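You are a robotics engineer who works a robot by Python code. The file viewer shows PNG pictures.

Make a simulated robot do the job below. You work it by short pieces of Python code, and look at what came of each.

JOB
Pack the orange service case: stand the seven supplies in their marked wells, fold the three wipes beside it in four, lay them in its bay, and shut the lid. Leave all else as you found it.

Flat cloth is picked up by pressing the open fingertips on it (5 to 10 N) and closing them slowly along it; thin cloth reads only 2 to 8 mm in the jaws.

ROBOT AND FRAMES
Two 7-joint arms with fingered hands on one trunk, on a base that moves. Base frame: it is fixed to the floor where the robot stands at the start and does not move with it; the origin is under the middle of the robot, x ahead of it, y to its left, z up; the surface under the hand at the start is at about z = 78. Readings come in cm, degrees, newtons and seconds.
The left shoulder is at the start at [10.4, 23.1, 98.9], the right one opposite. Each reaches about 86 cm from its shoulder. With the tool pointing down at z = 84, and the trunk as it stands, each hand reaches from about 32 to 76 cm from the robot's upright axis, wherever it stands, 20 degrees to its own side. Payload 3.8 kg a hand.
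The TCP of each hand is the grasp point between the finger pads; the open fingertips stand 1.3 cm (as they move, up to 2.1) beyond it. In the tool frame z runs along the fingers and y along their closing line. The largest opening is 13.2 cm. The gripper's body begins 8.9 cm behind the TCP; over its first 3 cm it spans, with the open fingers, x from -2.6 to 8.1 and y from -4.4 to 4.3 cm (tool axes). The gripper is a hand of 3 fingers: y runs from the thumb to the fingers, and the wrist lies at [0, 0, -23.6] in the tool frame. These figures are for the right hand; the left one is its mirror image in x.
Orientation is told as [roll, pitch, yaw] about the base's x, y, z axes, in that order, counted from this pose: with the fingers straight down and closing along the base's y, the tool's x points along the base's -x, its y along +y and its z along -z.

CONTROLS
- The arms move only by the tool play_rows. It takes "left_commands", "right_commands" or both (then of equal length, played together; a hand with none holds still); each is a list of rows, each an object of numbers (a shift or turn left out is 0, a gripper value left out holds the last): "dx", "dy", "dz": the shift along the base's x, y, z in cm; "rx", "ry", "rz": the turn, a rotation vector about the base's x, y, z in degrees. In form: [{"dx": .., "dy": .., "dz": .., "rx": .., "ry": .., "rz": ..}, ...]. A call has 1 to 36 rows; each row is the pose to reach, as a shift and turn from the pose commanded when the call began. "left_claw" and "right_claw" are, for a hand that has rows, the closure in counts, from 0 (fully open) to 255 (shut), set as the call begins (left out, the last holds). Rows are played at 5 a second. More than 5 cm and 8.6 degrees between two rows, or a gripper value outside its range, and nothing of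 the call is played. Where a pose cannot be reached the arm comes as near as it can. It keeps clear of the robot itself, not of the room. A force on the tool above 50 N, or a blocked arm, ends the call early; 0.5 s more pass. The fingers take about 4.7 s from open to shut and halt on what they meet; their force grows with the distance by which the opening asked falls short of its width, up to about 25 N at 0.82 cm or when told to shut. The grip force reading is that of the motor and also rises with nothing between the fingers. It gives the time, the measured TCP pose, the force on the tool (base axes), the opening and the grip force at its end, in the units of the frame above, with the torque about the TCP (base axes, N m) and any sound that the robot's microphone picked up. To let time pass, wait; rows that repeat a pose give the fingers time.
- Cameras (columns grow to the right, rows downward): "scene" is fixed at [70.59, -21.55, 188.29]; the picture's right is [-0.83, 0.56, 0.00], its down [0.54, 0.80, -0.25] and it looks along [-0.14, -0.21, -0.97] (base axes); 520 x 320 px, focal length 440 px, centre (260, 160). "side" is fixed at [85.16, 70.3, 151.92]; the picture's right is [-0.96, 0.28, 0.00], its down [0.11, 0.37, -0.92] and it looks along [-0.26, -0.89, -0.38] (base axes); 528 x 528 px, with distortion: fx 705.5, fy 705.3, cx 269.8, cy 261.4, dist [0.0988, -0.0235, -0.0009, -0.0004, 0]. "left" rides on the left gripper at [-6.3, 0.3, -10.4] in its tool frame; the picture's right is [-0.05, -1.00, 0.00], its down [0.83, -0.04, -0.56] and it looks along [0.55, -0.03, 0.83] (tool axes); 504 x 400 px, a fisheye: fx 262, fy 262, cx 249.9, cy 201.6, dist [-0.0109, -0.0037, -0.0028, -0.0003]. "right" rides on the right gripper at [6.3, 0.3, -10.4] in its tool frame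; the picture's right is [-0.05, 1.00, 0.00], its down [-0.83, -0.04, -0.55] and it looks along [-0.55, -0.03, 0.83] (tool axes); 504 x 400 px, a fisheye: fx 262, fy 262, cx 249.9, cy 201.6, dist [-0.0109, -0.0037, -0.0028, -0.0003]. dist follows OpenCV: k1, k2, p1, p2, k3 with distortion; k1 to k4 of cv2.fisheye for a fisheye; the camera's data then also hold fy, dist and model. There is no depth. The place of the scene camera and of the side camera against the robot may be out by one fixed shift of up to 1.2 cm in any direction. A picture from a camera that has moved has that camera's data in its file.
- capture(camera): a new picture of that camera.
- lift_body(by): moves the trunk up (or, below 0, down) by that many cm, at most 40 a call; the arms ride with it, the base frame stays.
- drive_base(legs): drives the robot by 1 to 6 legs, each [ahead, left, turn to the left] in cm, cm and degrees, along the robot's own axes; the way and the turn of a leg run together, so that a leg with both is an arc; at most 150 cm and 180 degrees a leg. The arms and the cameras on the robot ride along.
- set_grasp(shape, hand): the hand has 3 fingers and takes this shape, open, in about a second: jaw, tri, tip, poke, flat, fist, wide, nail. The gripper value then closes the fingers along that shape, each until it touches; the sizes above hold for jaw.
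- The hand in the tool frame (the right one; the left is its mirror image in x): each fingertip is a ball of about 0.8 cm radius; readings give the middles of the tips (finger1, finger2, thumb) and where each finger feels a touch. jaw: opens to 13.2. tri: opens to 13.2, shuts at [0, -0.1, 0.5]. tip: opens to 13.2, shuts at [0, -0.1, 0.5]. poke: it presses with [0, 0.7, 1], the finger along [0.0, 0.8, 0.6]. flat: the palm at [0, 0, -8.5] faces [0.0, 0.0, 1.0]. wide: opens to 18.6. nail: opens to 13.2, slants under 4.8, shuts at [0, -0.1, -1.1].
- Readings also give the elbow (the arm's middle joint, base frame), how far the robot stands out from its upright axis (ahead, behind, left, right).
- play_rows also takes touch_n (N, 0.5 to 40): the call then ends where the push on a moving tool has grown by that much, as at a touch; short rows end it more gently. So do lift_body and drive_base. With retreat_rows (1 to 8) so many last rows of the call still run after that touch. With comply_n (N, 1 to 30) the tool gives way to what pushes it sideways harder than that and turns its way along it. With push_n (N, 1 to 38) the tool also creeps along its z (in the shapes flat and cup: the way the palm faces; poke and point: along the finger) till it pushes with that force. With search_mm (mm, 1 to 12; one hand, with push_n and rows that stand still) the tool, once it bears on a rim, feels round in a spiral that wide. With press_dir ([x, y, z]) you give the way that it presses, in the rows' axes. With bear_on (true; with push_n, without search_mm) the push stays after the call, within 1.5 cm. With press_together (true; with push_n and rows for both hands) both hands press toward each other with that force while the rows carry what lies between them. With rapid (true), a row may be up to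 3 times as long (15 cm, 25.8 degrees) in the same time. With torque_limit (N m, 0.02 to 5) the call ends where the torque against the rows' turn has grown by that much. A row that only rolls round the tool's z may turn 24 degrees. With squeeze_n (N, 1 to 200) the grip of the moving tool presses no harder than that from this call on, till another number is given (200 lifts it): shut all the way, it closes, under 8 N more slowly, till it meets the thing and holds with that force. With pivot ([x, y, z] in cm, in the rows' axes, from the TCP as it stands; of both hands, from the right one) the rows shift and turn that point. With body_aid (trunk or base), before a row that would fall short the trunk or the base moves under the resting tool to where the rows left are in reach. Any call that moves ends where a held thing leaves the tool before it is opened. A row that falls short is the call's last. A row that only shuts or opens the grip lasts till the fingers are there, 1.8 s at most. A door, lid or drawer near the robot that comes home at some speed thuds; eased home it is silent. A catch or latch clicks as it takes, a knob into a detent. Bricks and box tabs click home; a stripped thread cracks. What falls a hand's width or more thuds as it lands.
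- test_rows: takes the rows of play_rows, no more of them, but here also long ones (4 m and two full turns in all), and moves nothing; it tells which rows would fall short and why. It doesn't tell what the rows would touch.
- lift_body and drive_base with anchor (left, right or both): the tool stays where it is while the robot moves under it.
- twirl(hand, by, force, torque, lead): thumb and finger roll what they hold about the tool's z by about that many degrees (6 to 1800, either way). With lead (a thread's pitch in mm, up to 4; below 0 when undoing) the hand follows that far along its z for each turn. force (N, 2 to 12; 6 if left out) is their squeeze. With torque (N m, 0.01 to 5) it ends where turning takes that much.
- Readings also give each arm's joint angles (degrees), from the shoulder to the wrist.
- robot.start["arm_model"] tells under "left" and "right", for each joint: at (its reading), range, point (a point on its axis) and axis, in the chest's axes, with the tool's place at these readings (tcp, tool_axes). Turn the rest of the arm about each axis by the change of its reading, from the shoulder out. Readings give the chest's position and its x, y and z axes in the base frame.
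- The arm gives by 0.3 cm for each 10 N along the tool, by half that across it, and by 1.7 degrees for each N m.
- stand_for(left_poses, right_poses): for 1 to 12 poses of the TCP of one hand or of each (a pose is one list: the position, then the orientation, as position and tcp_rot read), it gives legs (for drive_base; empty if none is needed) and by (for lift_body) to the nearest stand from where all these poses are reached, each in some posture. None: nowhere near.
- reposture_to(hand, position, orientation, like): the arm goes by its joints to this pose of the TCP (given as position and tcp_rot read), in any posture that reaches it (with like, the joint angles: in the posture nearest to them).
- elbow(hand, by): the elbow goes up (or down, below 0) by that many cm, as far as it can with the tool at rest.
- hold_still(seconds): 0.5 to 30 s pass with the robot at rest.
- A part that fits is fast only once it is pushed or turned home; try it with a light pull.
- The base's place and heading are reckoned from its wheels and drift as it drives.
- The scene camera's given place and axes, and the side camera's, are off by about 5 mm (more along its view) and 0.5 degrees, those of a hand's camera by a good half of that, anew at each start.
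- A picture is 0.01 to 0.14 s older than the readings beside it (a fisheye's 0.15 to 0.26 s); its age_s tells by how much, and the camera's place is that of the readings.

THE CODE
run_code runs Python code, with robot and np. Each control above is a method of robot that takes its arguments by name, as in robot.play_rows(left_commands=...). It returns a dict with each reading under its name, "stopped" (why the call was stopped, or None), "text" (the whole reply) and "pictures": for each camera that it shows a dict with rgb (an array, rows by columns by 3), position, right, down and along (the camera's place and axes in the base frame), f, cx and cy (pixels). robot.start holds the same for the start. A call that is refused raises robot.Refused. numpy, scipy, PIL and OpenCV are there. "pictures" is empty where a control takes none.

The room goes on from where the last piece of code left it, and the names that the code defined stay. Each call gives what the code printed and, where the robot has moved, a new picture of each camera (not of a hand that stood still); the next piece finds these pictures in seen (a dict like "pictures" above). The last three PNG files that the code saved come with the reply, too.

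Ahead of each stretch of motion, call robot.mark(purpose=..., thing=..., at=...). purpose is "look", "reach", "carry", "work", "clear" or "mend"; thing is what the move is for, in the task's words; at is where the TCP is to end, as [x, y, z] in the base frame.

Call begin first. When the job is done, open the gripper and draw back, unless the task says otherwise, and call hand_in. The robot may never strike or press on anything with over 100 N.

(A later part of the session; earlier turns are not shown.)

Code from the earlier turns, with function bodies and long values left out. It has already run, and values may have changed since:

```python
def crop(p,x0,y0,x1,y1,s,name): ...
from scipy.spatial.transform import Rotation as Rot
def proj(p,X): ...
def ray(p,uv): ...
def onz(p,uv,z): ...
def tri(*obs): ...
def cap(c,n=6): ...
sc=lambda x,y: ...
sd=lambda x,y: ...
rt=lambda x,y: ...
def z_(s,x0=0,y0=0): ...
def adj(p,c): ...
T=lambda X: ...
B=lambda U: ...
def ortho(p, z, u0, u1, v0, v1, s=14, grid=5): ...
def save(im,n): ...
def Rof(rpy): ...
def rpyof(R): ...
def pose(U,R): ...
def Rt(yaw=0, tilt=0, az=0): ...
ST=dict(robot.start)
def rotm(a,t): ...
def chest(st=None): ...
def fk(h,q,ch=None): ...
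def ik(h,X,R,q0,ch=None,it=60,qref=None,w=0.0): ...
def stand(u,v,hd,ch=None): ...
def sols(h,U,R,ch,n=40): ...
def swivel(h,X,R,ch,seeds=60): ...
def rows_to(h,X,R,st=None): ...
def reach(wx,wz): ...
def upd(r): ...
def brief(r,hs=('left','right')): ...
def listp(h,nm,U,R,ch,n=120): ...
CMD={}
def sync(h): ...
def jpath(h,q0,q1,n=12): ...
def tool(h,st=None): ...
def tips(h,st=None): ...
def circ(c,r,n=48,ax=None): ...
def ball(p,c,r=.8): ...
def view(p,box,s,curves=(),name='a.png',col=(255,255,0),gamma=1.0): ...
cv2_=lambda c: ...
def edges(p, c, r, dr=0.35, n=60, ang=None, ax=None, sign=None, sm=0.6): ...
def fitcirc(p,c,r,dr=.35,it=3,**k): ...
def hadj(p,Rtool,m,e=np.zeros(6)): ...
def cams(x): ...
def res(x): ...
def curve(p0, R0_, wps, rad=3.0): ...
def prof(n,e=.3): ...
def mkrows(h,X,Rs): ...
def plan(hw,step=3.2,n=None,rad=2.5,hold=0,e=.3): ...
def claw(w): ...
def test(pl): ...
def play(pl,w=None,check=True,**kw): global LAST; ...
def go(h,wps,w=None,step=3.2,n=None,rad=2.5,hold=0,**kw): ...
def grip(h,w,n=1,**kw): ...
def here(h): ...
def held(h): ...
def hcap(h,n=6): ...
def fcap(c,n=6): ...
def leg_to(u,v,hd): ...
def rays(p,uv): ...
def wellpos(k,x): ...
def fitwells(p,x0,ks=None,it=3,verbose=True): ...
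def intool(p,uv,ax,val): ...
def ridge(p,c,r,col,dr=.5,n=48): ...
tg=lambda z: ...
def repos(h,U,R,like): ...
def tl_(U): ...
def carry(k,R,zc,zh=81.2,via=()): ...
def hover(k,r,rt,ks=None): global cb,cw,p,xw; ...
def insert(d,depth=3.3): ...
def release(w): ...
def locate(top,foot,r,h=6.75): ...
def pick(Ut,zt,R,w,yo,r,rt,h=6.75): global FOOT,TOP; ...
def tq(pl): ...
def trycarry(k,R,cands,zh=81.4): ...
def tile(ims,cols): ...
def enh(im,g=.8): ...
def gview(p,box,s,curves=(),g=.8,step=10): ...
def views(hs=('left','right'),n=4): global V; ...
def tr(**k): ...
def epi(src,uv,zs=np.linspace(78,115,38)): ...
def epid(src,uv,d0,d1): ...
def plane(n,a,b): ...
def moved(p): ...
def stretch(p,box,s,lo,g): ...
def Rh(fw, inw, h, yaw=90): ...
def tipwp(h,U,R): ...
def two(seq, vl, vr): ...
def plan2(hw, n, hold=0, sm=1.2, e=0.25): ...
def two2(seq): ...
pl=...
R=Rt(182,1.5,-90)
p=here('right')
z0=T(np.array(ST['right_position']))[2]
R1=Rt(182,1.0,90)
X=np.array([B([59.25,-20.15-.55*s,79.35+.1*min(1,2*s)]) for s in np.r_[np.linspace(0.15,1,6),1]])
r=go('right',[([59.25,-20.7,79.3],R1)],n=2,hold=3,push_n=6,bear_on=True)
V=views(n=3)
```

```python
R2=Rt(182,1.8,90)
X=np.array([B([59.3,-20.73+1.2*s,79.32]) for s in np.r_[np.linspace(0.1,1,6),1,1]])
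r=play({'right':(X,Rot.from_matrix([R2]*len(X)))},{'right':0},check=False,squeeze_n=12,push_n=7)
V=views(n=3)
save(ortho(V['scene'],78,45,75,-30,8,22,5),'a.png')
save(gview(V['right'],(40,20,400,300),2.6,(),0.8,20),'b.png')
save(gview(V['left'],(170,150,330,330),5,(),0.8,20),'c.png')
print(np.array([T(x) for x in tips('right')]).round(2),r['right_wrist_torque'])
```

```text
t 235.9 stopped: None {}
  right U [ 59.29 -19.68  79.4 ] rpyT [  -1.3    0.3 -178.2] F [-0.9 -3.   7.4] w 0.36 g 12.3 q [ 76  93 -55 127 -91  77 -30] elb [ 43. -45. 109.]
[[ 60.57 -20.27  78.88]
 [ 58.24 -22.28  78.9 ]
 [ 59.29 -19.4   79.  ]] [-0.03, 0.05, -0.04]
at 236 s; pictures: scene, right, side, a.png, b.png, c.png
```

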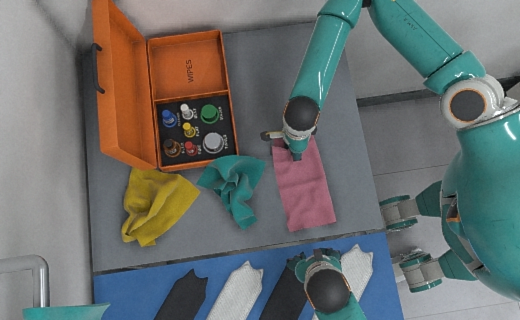

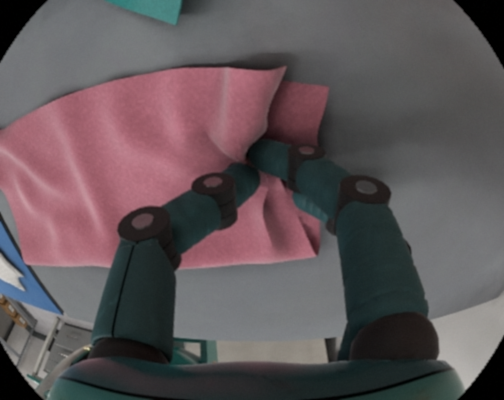

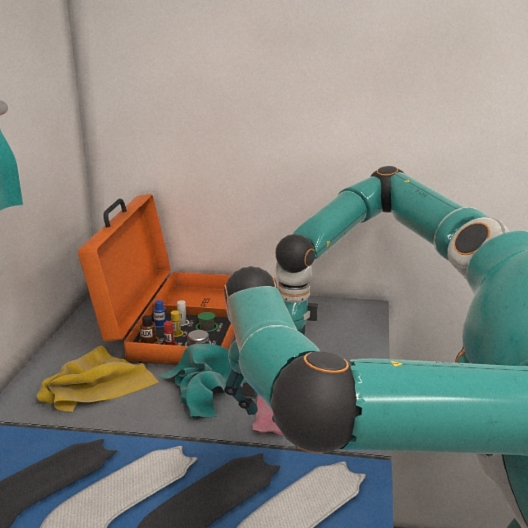

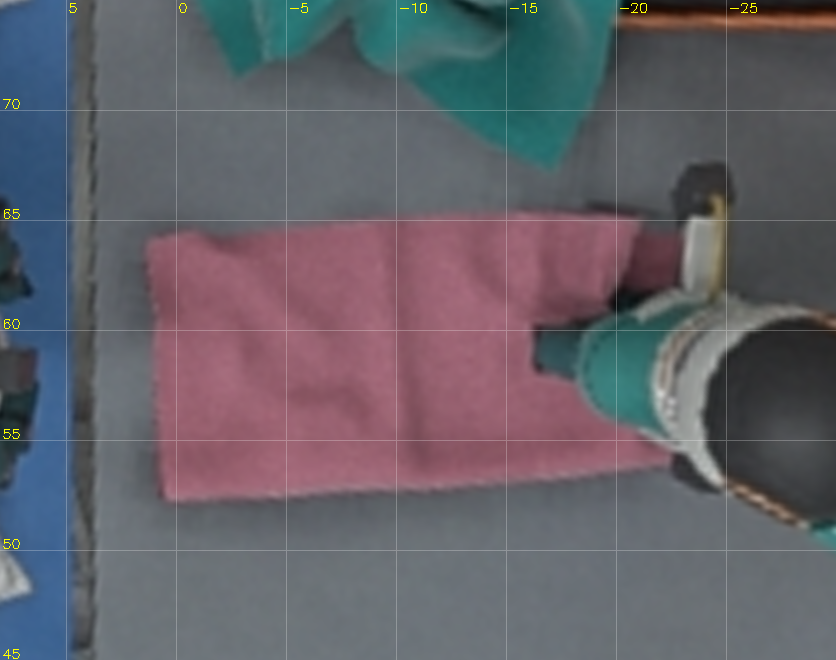

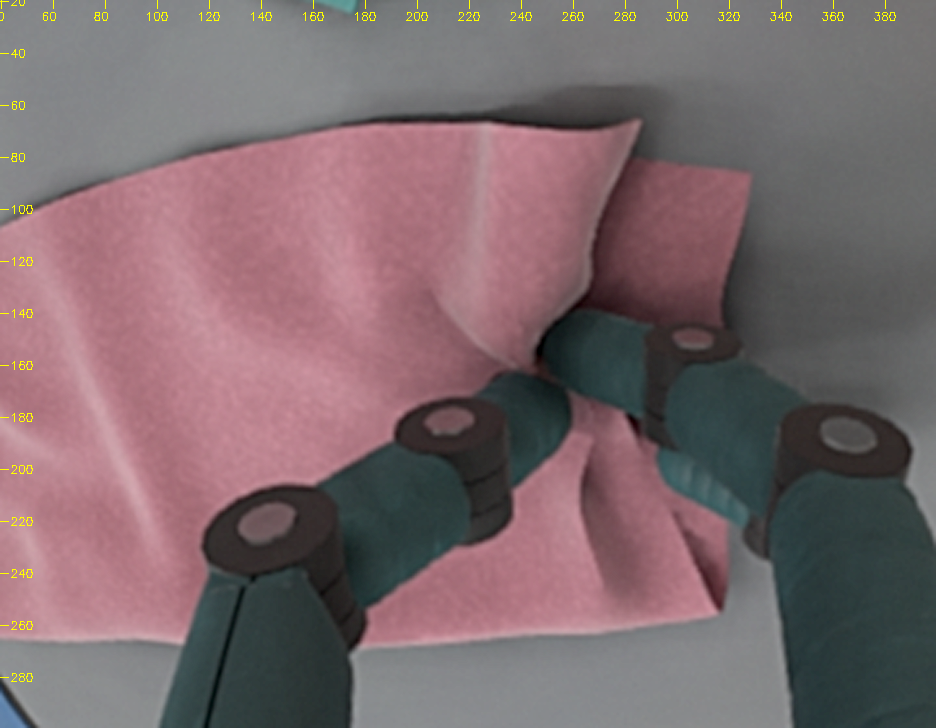

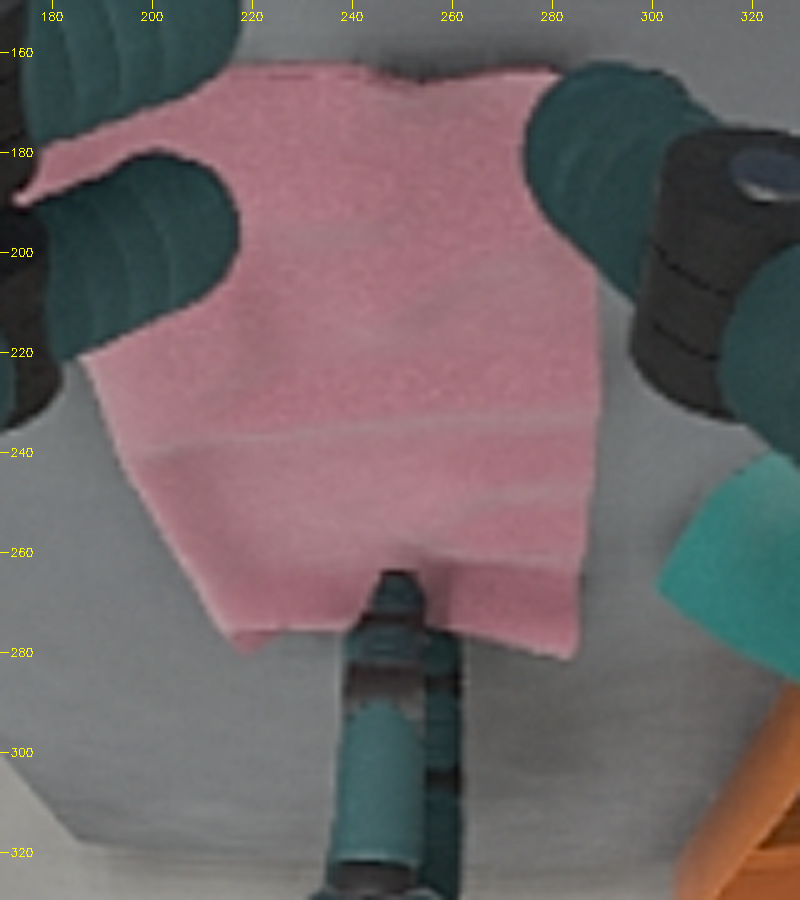

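```python
p=here('right')
X=np.array([B(p)]*7)
r=play({'right':(X,Rot.from_matrix([CMD['right'][1]]*len(X)))},{'right':0},check=False,squeeze_n=16,push_n=3)
V=views(n=3)
save(ortho(V['scene'],78,45,75,-30,8,22,5),'a.png')
save(gview(V['right'],(40,20,400,300),2.6,(),0.8,20),'b.png')
save(gview(V['left'],(170,150,330,330),5,(),0.8,20),'c.png')
print(np.array([T(x) for x in tips('right')]).round(2),r['right_wrist_torque'])
```

```text
t 237.7 stopped: None {}
  right U [ 59.27 -19.62  79.52] rpyT [  -1.5    0.3 -178.1] F [ 0.4 -1.8  2.9] w 0.0 g 16.2 q [ 76  94 -55 127 -91  77 -30] elb [ 43. -45. 109.]
[[ 60.46 -20.28  78.88]
 [ 58.13 -21.12  79.22]
 [ 59.34 -20.1   79.42]] [0.01, 0.06, -0.01]
at 238 s; pictures: scene, side, a.png, b.png, c.png
```

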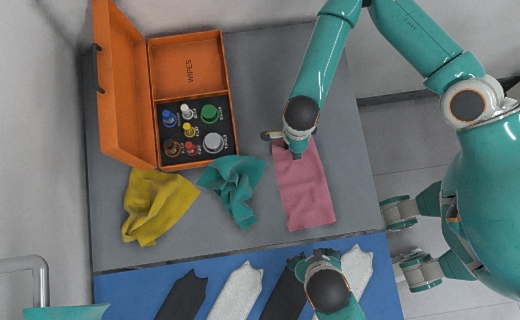

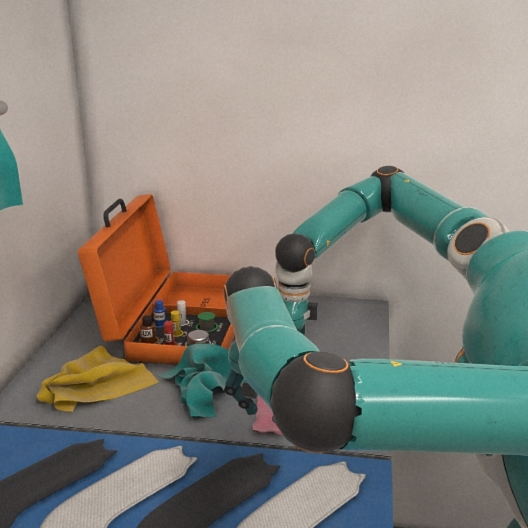

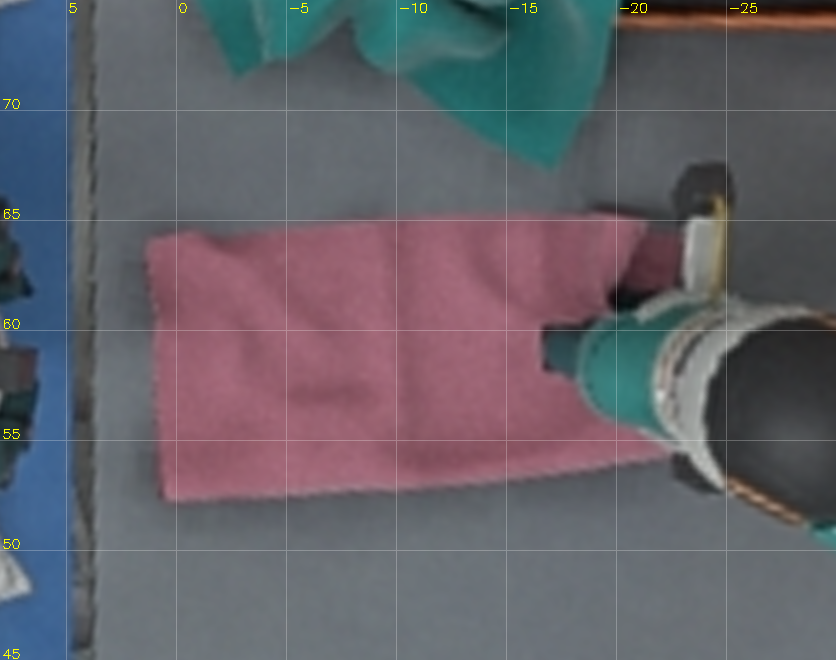

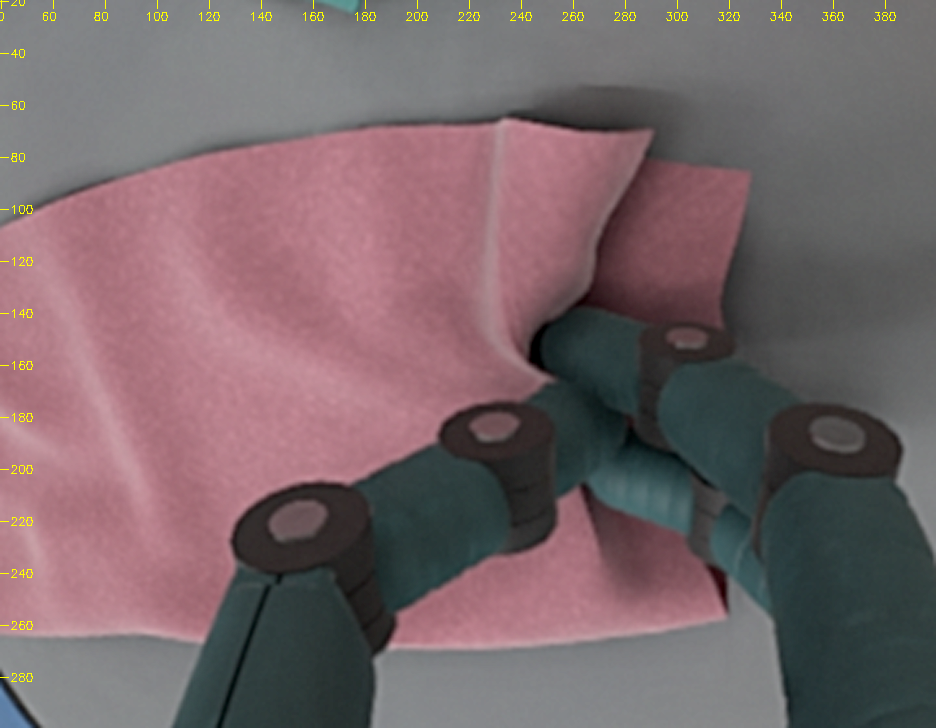

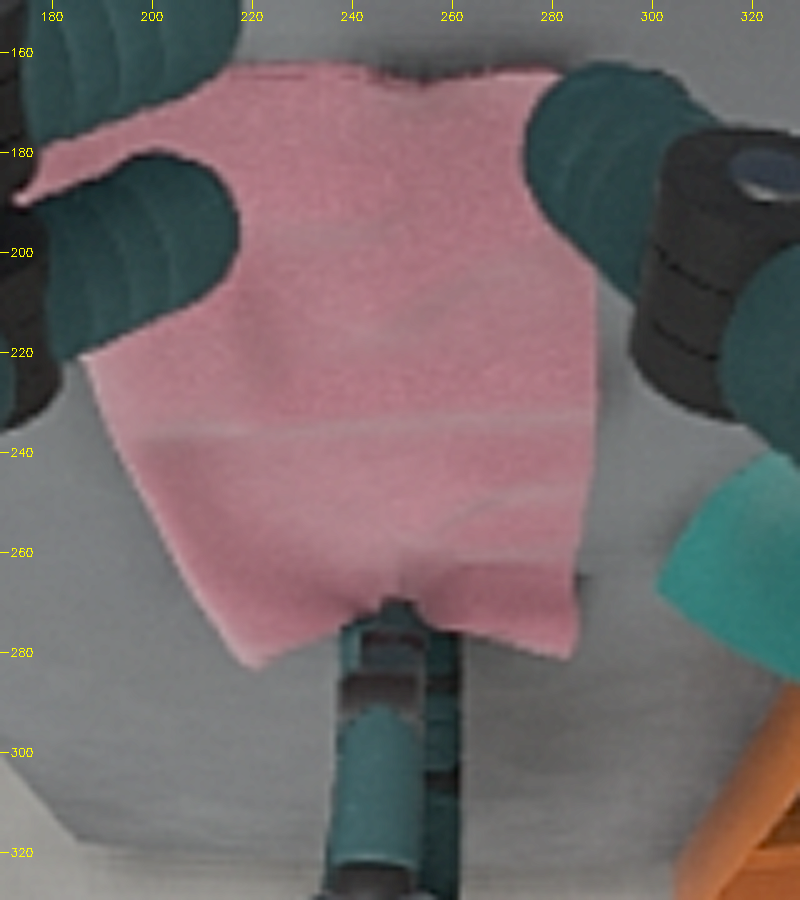

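```python
robot.mark(purpose='work',thing='pink wipe (second fold)',at=[float(x) for x in B([59.2,-19,82.5])])
r=go('right',[([59.2,-19.0,82.5],Rt(182))],n=5,squeeze_n=12)
V=views(n=3)
save(ortho(V['scene'],78,45,75,-30,8,22,5),'a.png')
save(gview(V['right'],(40,20,400,300),2.6,(),0.8,20),'b.png')
save(gview(V['left'],(170,150,330,330),5,(),0.8,20),'c.png')
print(np.array([T(x) for x in tips('right')]).round(2),r['right_wrist_torque'])
```

```text
t 239.2 stopped: None {}
  right U [ 59.18 -18.92  82.4 ] rpyT [  -0.3   -0.2 -178. ] F [ 0.3 -0.1  0.1] w 0.0 g 11.4 q [ 79  93 -53 127 -87  83 -29] elb [ 43. -44. 110.]
[[ 60.41 -19.61  81.52]
 [ 57.95 -20.45  82.12]
 [ 59.26 -19.4   82.31]] [0.04, 0.02, 0.0]
at 239 s; pictures: scene, right, side, a.png, b.png, c.png
```

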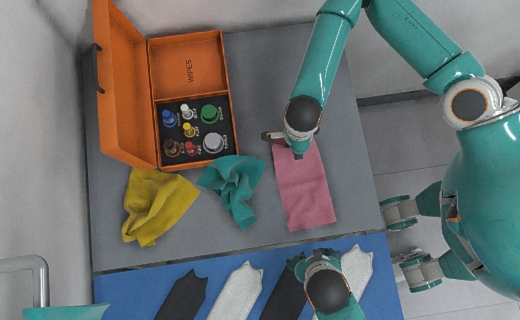

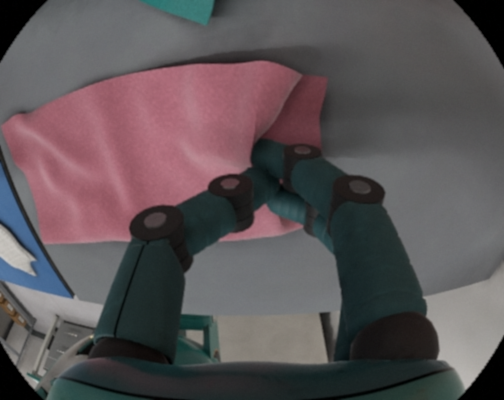

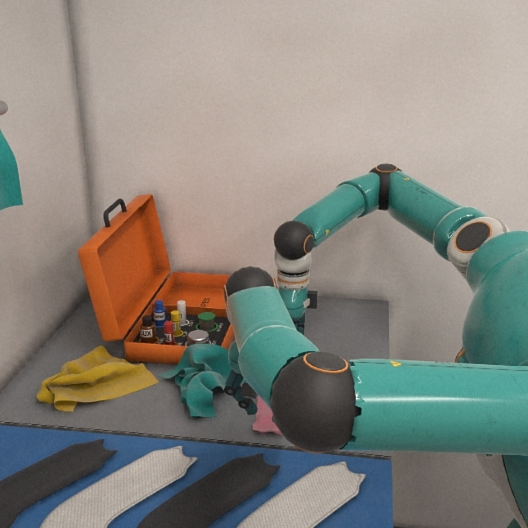

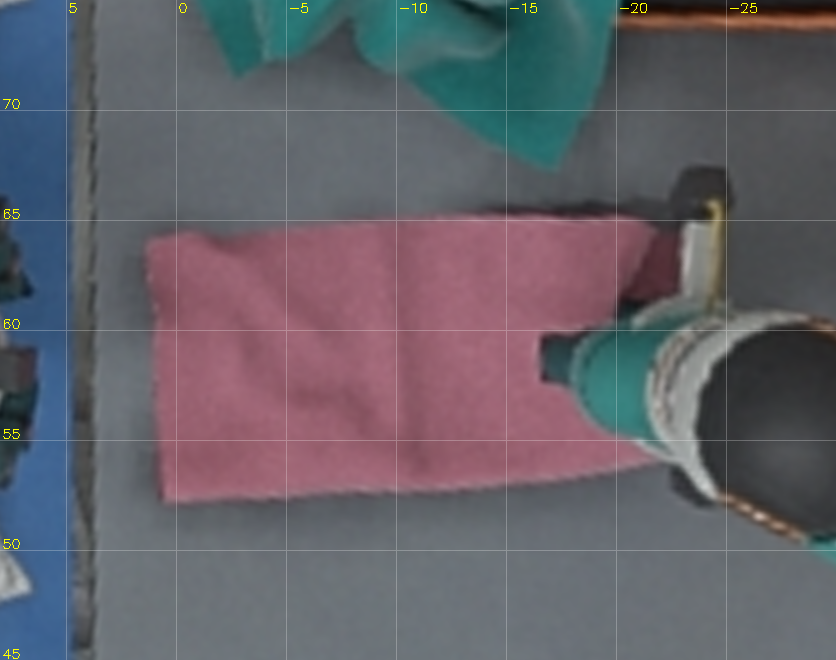

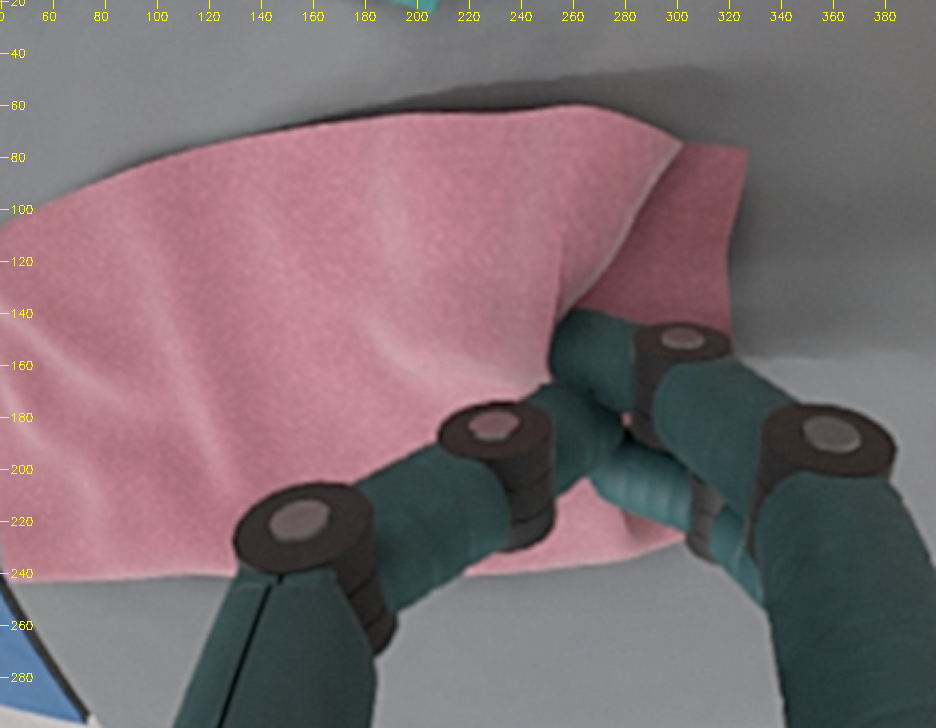

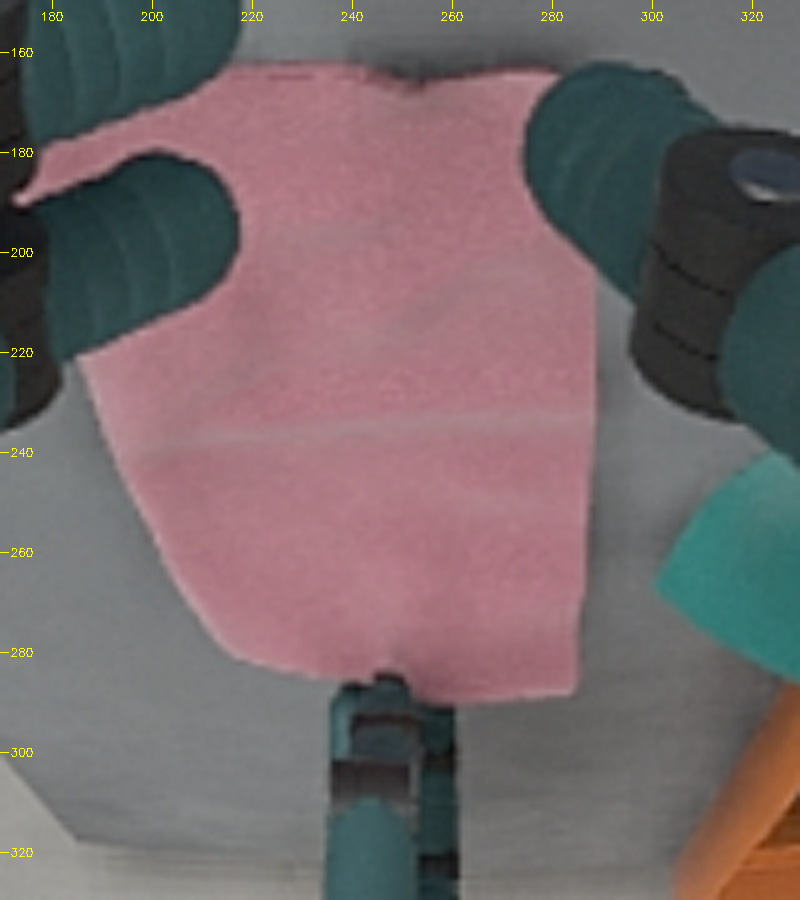

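```python
print(T(onz(V['right'],(327,77),77.9)))
robot.mark(purpose='mend',thing='pink wipe (take the bottom layer too)',at=[float(x) for x in B([59.2,-18.4,79.3])])
R3=Rt(182,3.6,101)
r=go('right',[([59.3,-19.8,80.3],R3)],n=4)
r=go('right',[([59.3,-21.7,80.0],R3)],n=7,hold=1,w=4.2,squeeze_n=200)
r=go('right',[([59.3,-21.7,78.8],R3)],n=4,touch_n=2)
print(np.array([T(x) for x in tips('right')]).round(2),r['right_wrist_torque'])
V=views(n=2);i1=gview(V['right'],(100,20,400,300),1.8,(),0.8,20)
p=here('right')
r=go('right',[(p+np.array([0,3.5,0]),R3)],n=9,push_n=3)
V=views(n=3)
save(tile([i1,gview(V['right'],(100,20,400,300),1.8,(),0.8,20)],2),'a.png')
save(gview(V['left'],(170,150,330,330),5,(),0.8,20),'c.png')
print(np.array([T(x) for x in tips('right')]).round(2),r['right_wrist_torque'])
```

```text
[ 63.66 -23.33  77.9 ]
t 240.5 stopped: None {}
  right U [ 59.29 -19.73  80.23] rpyT [  -3.8   -0.8 -177.9] F [ 0.4 -0.   0. ] w 0.0 g 11.8 q [ 75  95 -54 125 -87  76 -34] elb [ 42. -45. 110.]
t 242.3 stopped: None {}
  right U [ 59.31 -21.65  79.92] rpyT [  -3.8   -0.8 -177.9] F [ 0.1 -0.5  0.1] w 4.1 g 0.0 q [ 73  98 -54 125 -86  74 -37] elb [ 41. -45. 111.]
t 243.5 stopped: stopped in row 3 (right hand): the force on the tool changed by as much as was asked; the commanded pose now lies on the row's line, as far along as the tool got {}
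  right U [ 59.32 -21.63  79.45] rpyT [  -3.8   -0.7 -177.9] F [ 0.7 -0.2  0.7] w 4.14 g 0.1 q [ 72  98 -54 124 -87  73 -37] elb [ 41. -45. 110.]
[[ 60.62 -24.46  78.81]
 [ 58.3  -24.55  78.79]
 [ 59.28 -18.54  79.21]] [-0.01, 0.04, 0.01]
t 245.8 stopped: None {}
  right U [ 59.34 -18.14  79.5 ] rpyT [  -3.7   -0.8 -177.8] F [-0.  -0.9  1.2] w 4.14 g 0.0 q [ 75  92 -53 126 -89  78 -30] elb [ 43. -44. 108.]
[[ 60.65 -20.97  78.87]
 [ 58.32 -21.07  78.85]
 [ 59.3  -15.06  79.26]] [-0.01, 0.02, 0.0]
at 246 s; pictures: scene, right, side, a.png, c.png
```

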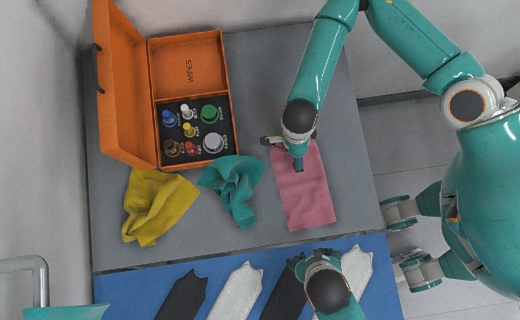

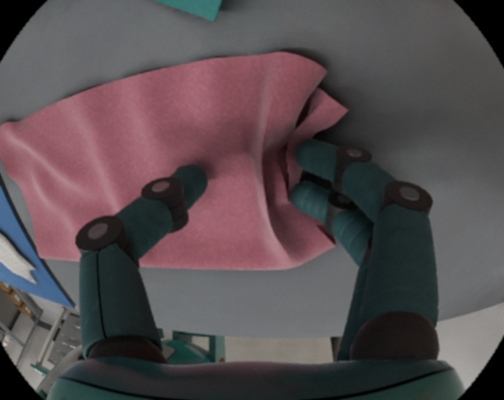

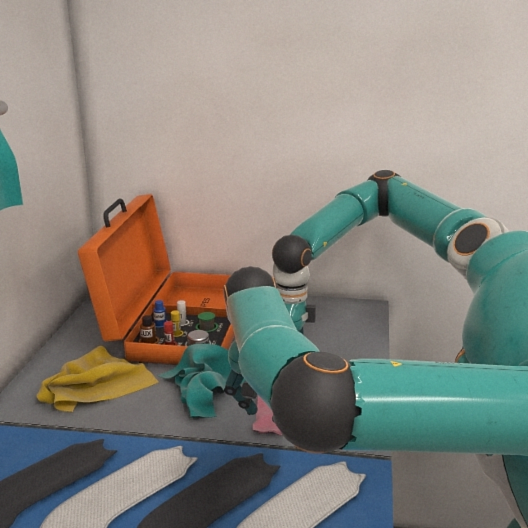

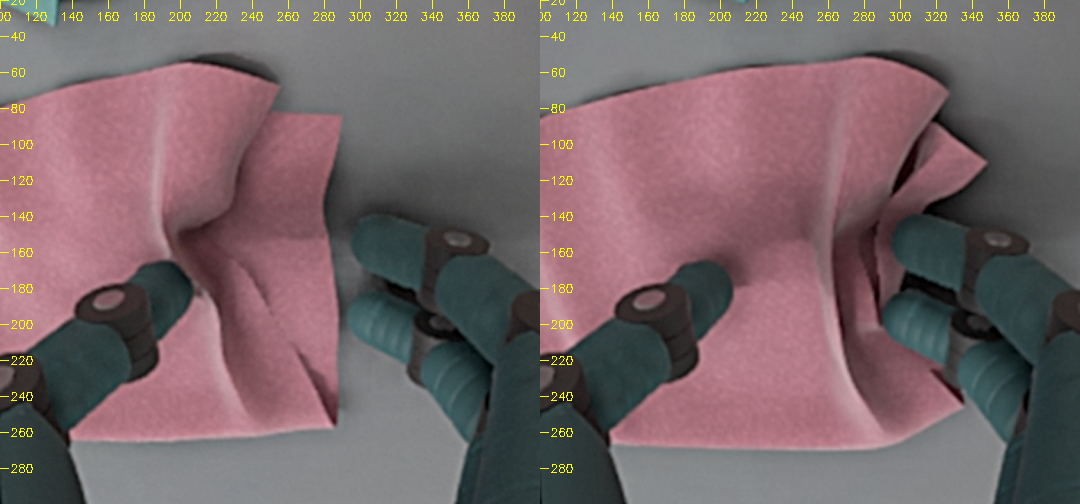

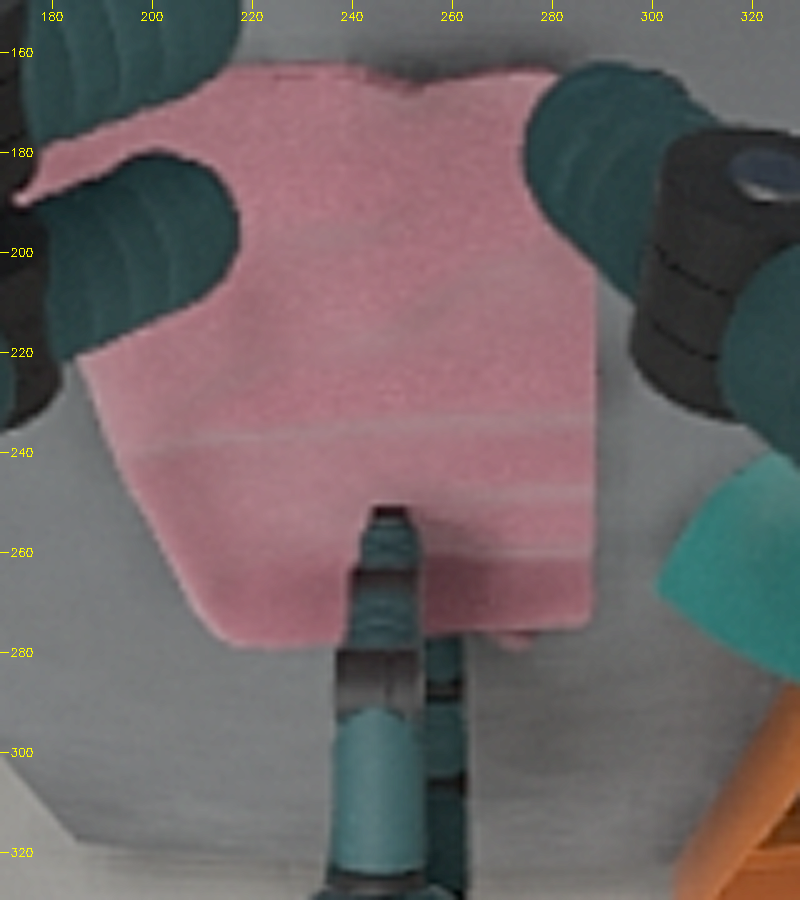

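```python
p=here('right')
X=np.array([B(p+np.array([0,-1.0*s,-.04])) for s in np.r_[np.linspace(0.1,1,8),1,1,1]])
r=play({'right':(X,Rot.from_matrix([R3]*len(X)))},{'right':0},check=False,squeeze_n=12,push_n=2.5)
V=views(n=3)
save(gview(V['right'],(100,20,400,300),3,(),0.8,20),'a.png')
print(np.array([T(x) for x in tips('right')]).round(2),r['right_wrist_torque'])
```

```text
t 248.9 stopped: None {}
  right U [ 59.34 -19.11  79.45] rpyT [  -3.7   -0.3 -177.9] F [-0.2 -0.3  2.5] w 0.0 g 11.5 q [ 74  93 -53 126 -89  76 -32] elb [ 43. -45. 109.]
[[ 60.56 -19.46  78.84]
 [ 58.21 -19.67  78.87]
 [ 59.3  -18.31  79.05]] [0.03, 0.03, -0.01]
at 249 s; pictures: scene, right, side, a.png
```

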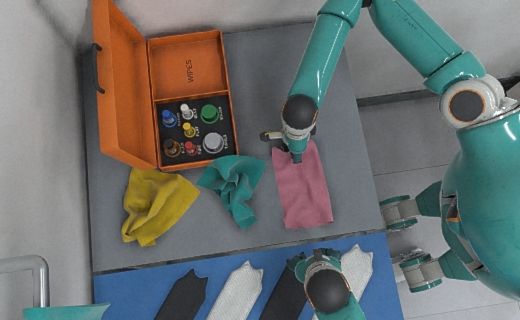

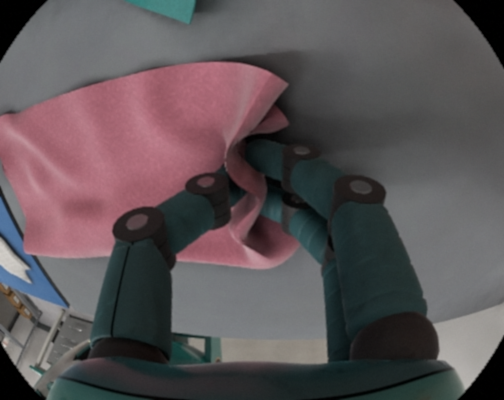

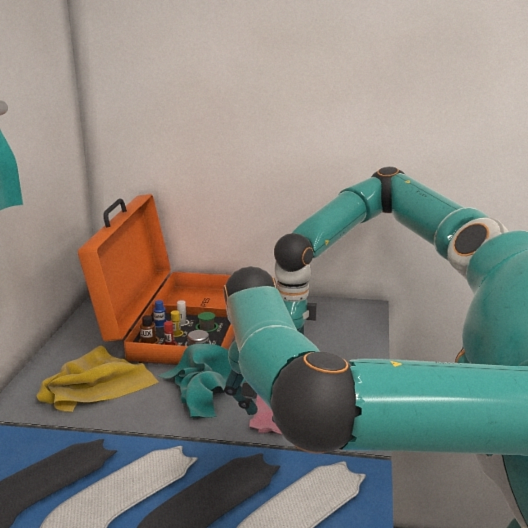

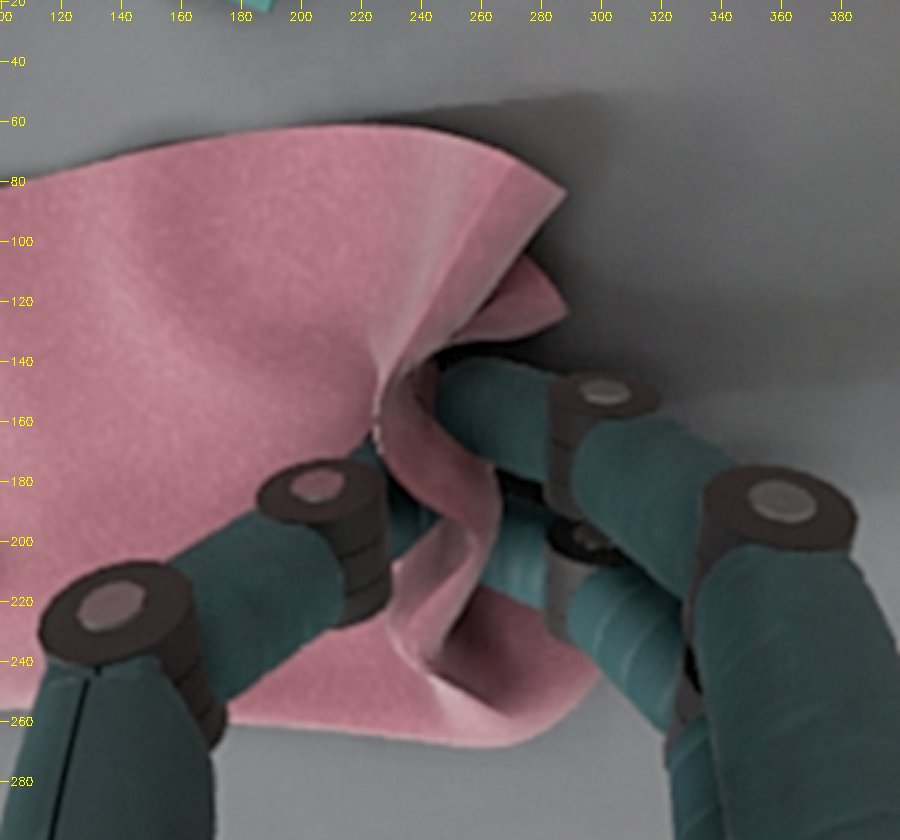

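```python
robot.mark(purpose='work',thing='pink wipe (second fold)',at=[float(x) for x in B([58.3,-4.2,80.9])])
pl=plan({'right':[([59.3,-17.8,83.0],Rt(182.5,2,-90)),([59.0,-14.2,85.6],Rt(182.5,10,-90)),([58.7,-9.5,85.6],Rt(182.5,18,-90))],
         'left':[([60.5,15,91],Rt(85,20,-100)),([60,21,93],Rt(85,25,-100))]},n=16,rad=1.5)
r=play(pl)
V=views(n=3)
save(ortho(V['scene'],78,45,75,-30,8,22,5),'a.png')
save(gview(V['right'],(40,20,400,300),2.6,(),0.8,20),'b.png')
save(gview(V['left'],(170,130,330,310),5,(),0.8,20),'c.png')
```

```text
t 252.6 stopped: None {}
  right U [58.65 -9.48 85.55] rpyT [  18.1   -0.8 -177.8] F [ 0.5 -0.2 -0.4] w 0.0 g 12.4 q [108  66 -74 123 -87 104  -4] elb [ 55. -32. 110.]
  left U [59.99 21.03 92.99] rpyT [ 2.  25.  85.7] F [-0.1 -0.   0.2] w 2.54 g 0.0 q [113  71 -72 107 -62  74  48] elb [ 42.  54. 113.]
at 253 s; pictures: scene, right, left, side, a.png, b.png, c.png
```

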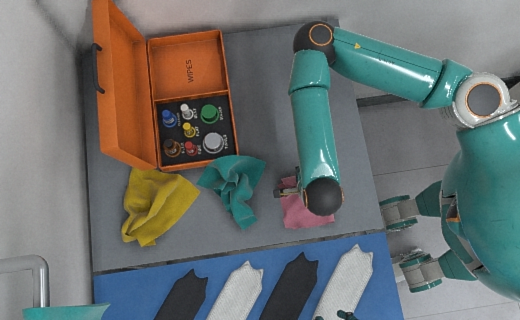

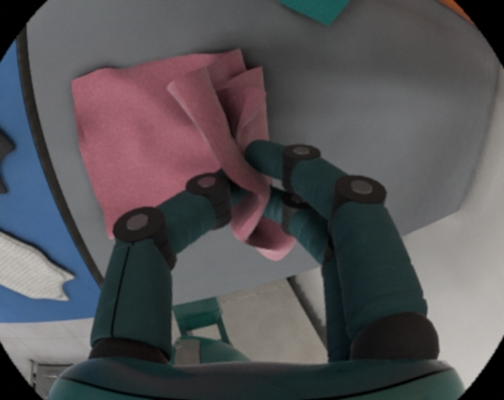

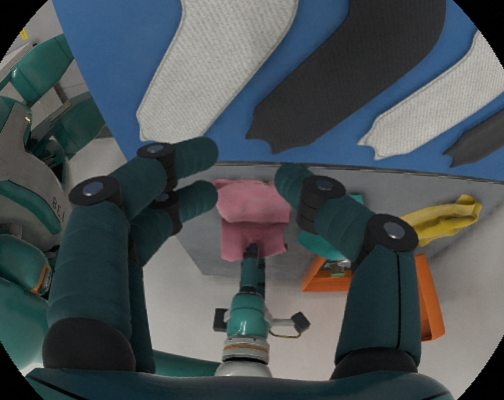

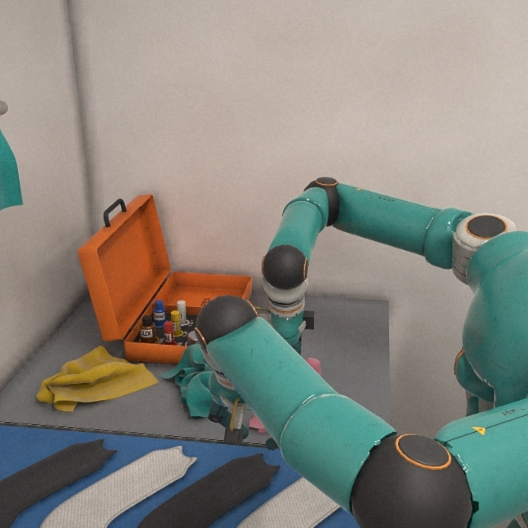

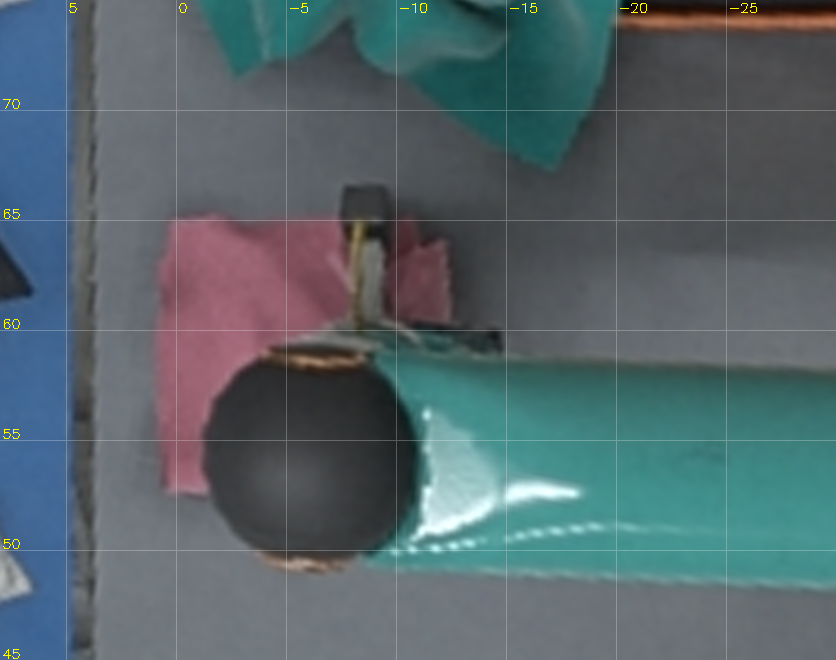

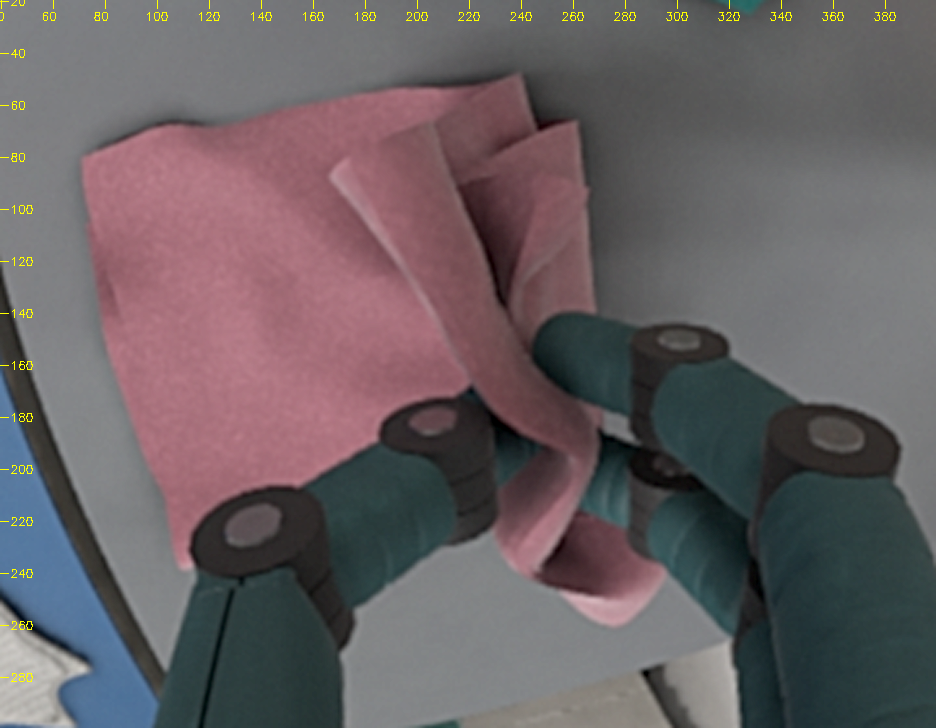

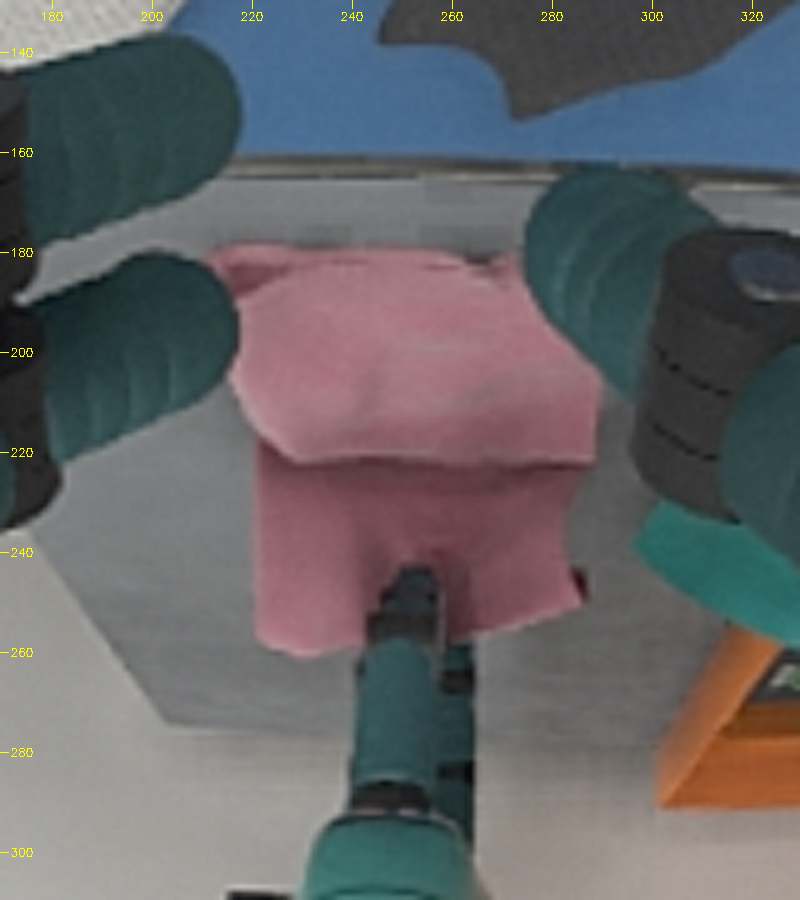

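```python
r=go('right',[([58.4,-6.2,83.8],Rt(182.5,24,-90)),([58.3,-4.2,81.0],Rt(182.5,28,-90))],n=9,rad=1.5)
V=views(n=3)
save(ortho(V['scene'],78,45,75,-30,8,22,5),'a.png')
save(gview(V['right'],(40,20,400,300),2.6,(),0.8,20),'b.png')
save(gview(V['left'],(170,130,330,310),5,(),0.8,20),'c.png')
```

```text
t 254.9 stopped: None {}
  right U [58.31 -4.25 80.94] rpyT [  27.9   -1.1 -178.1] F [ 0.4 -0.1 -0.3] w 0.0 g 12.0 q [120  48 -95 112 -85  98   4] elb [ 58. -22. 112.]
at 255 s; pictures: scene, right, side, a.png, b.png, c.png
```

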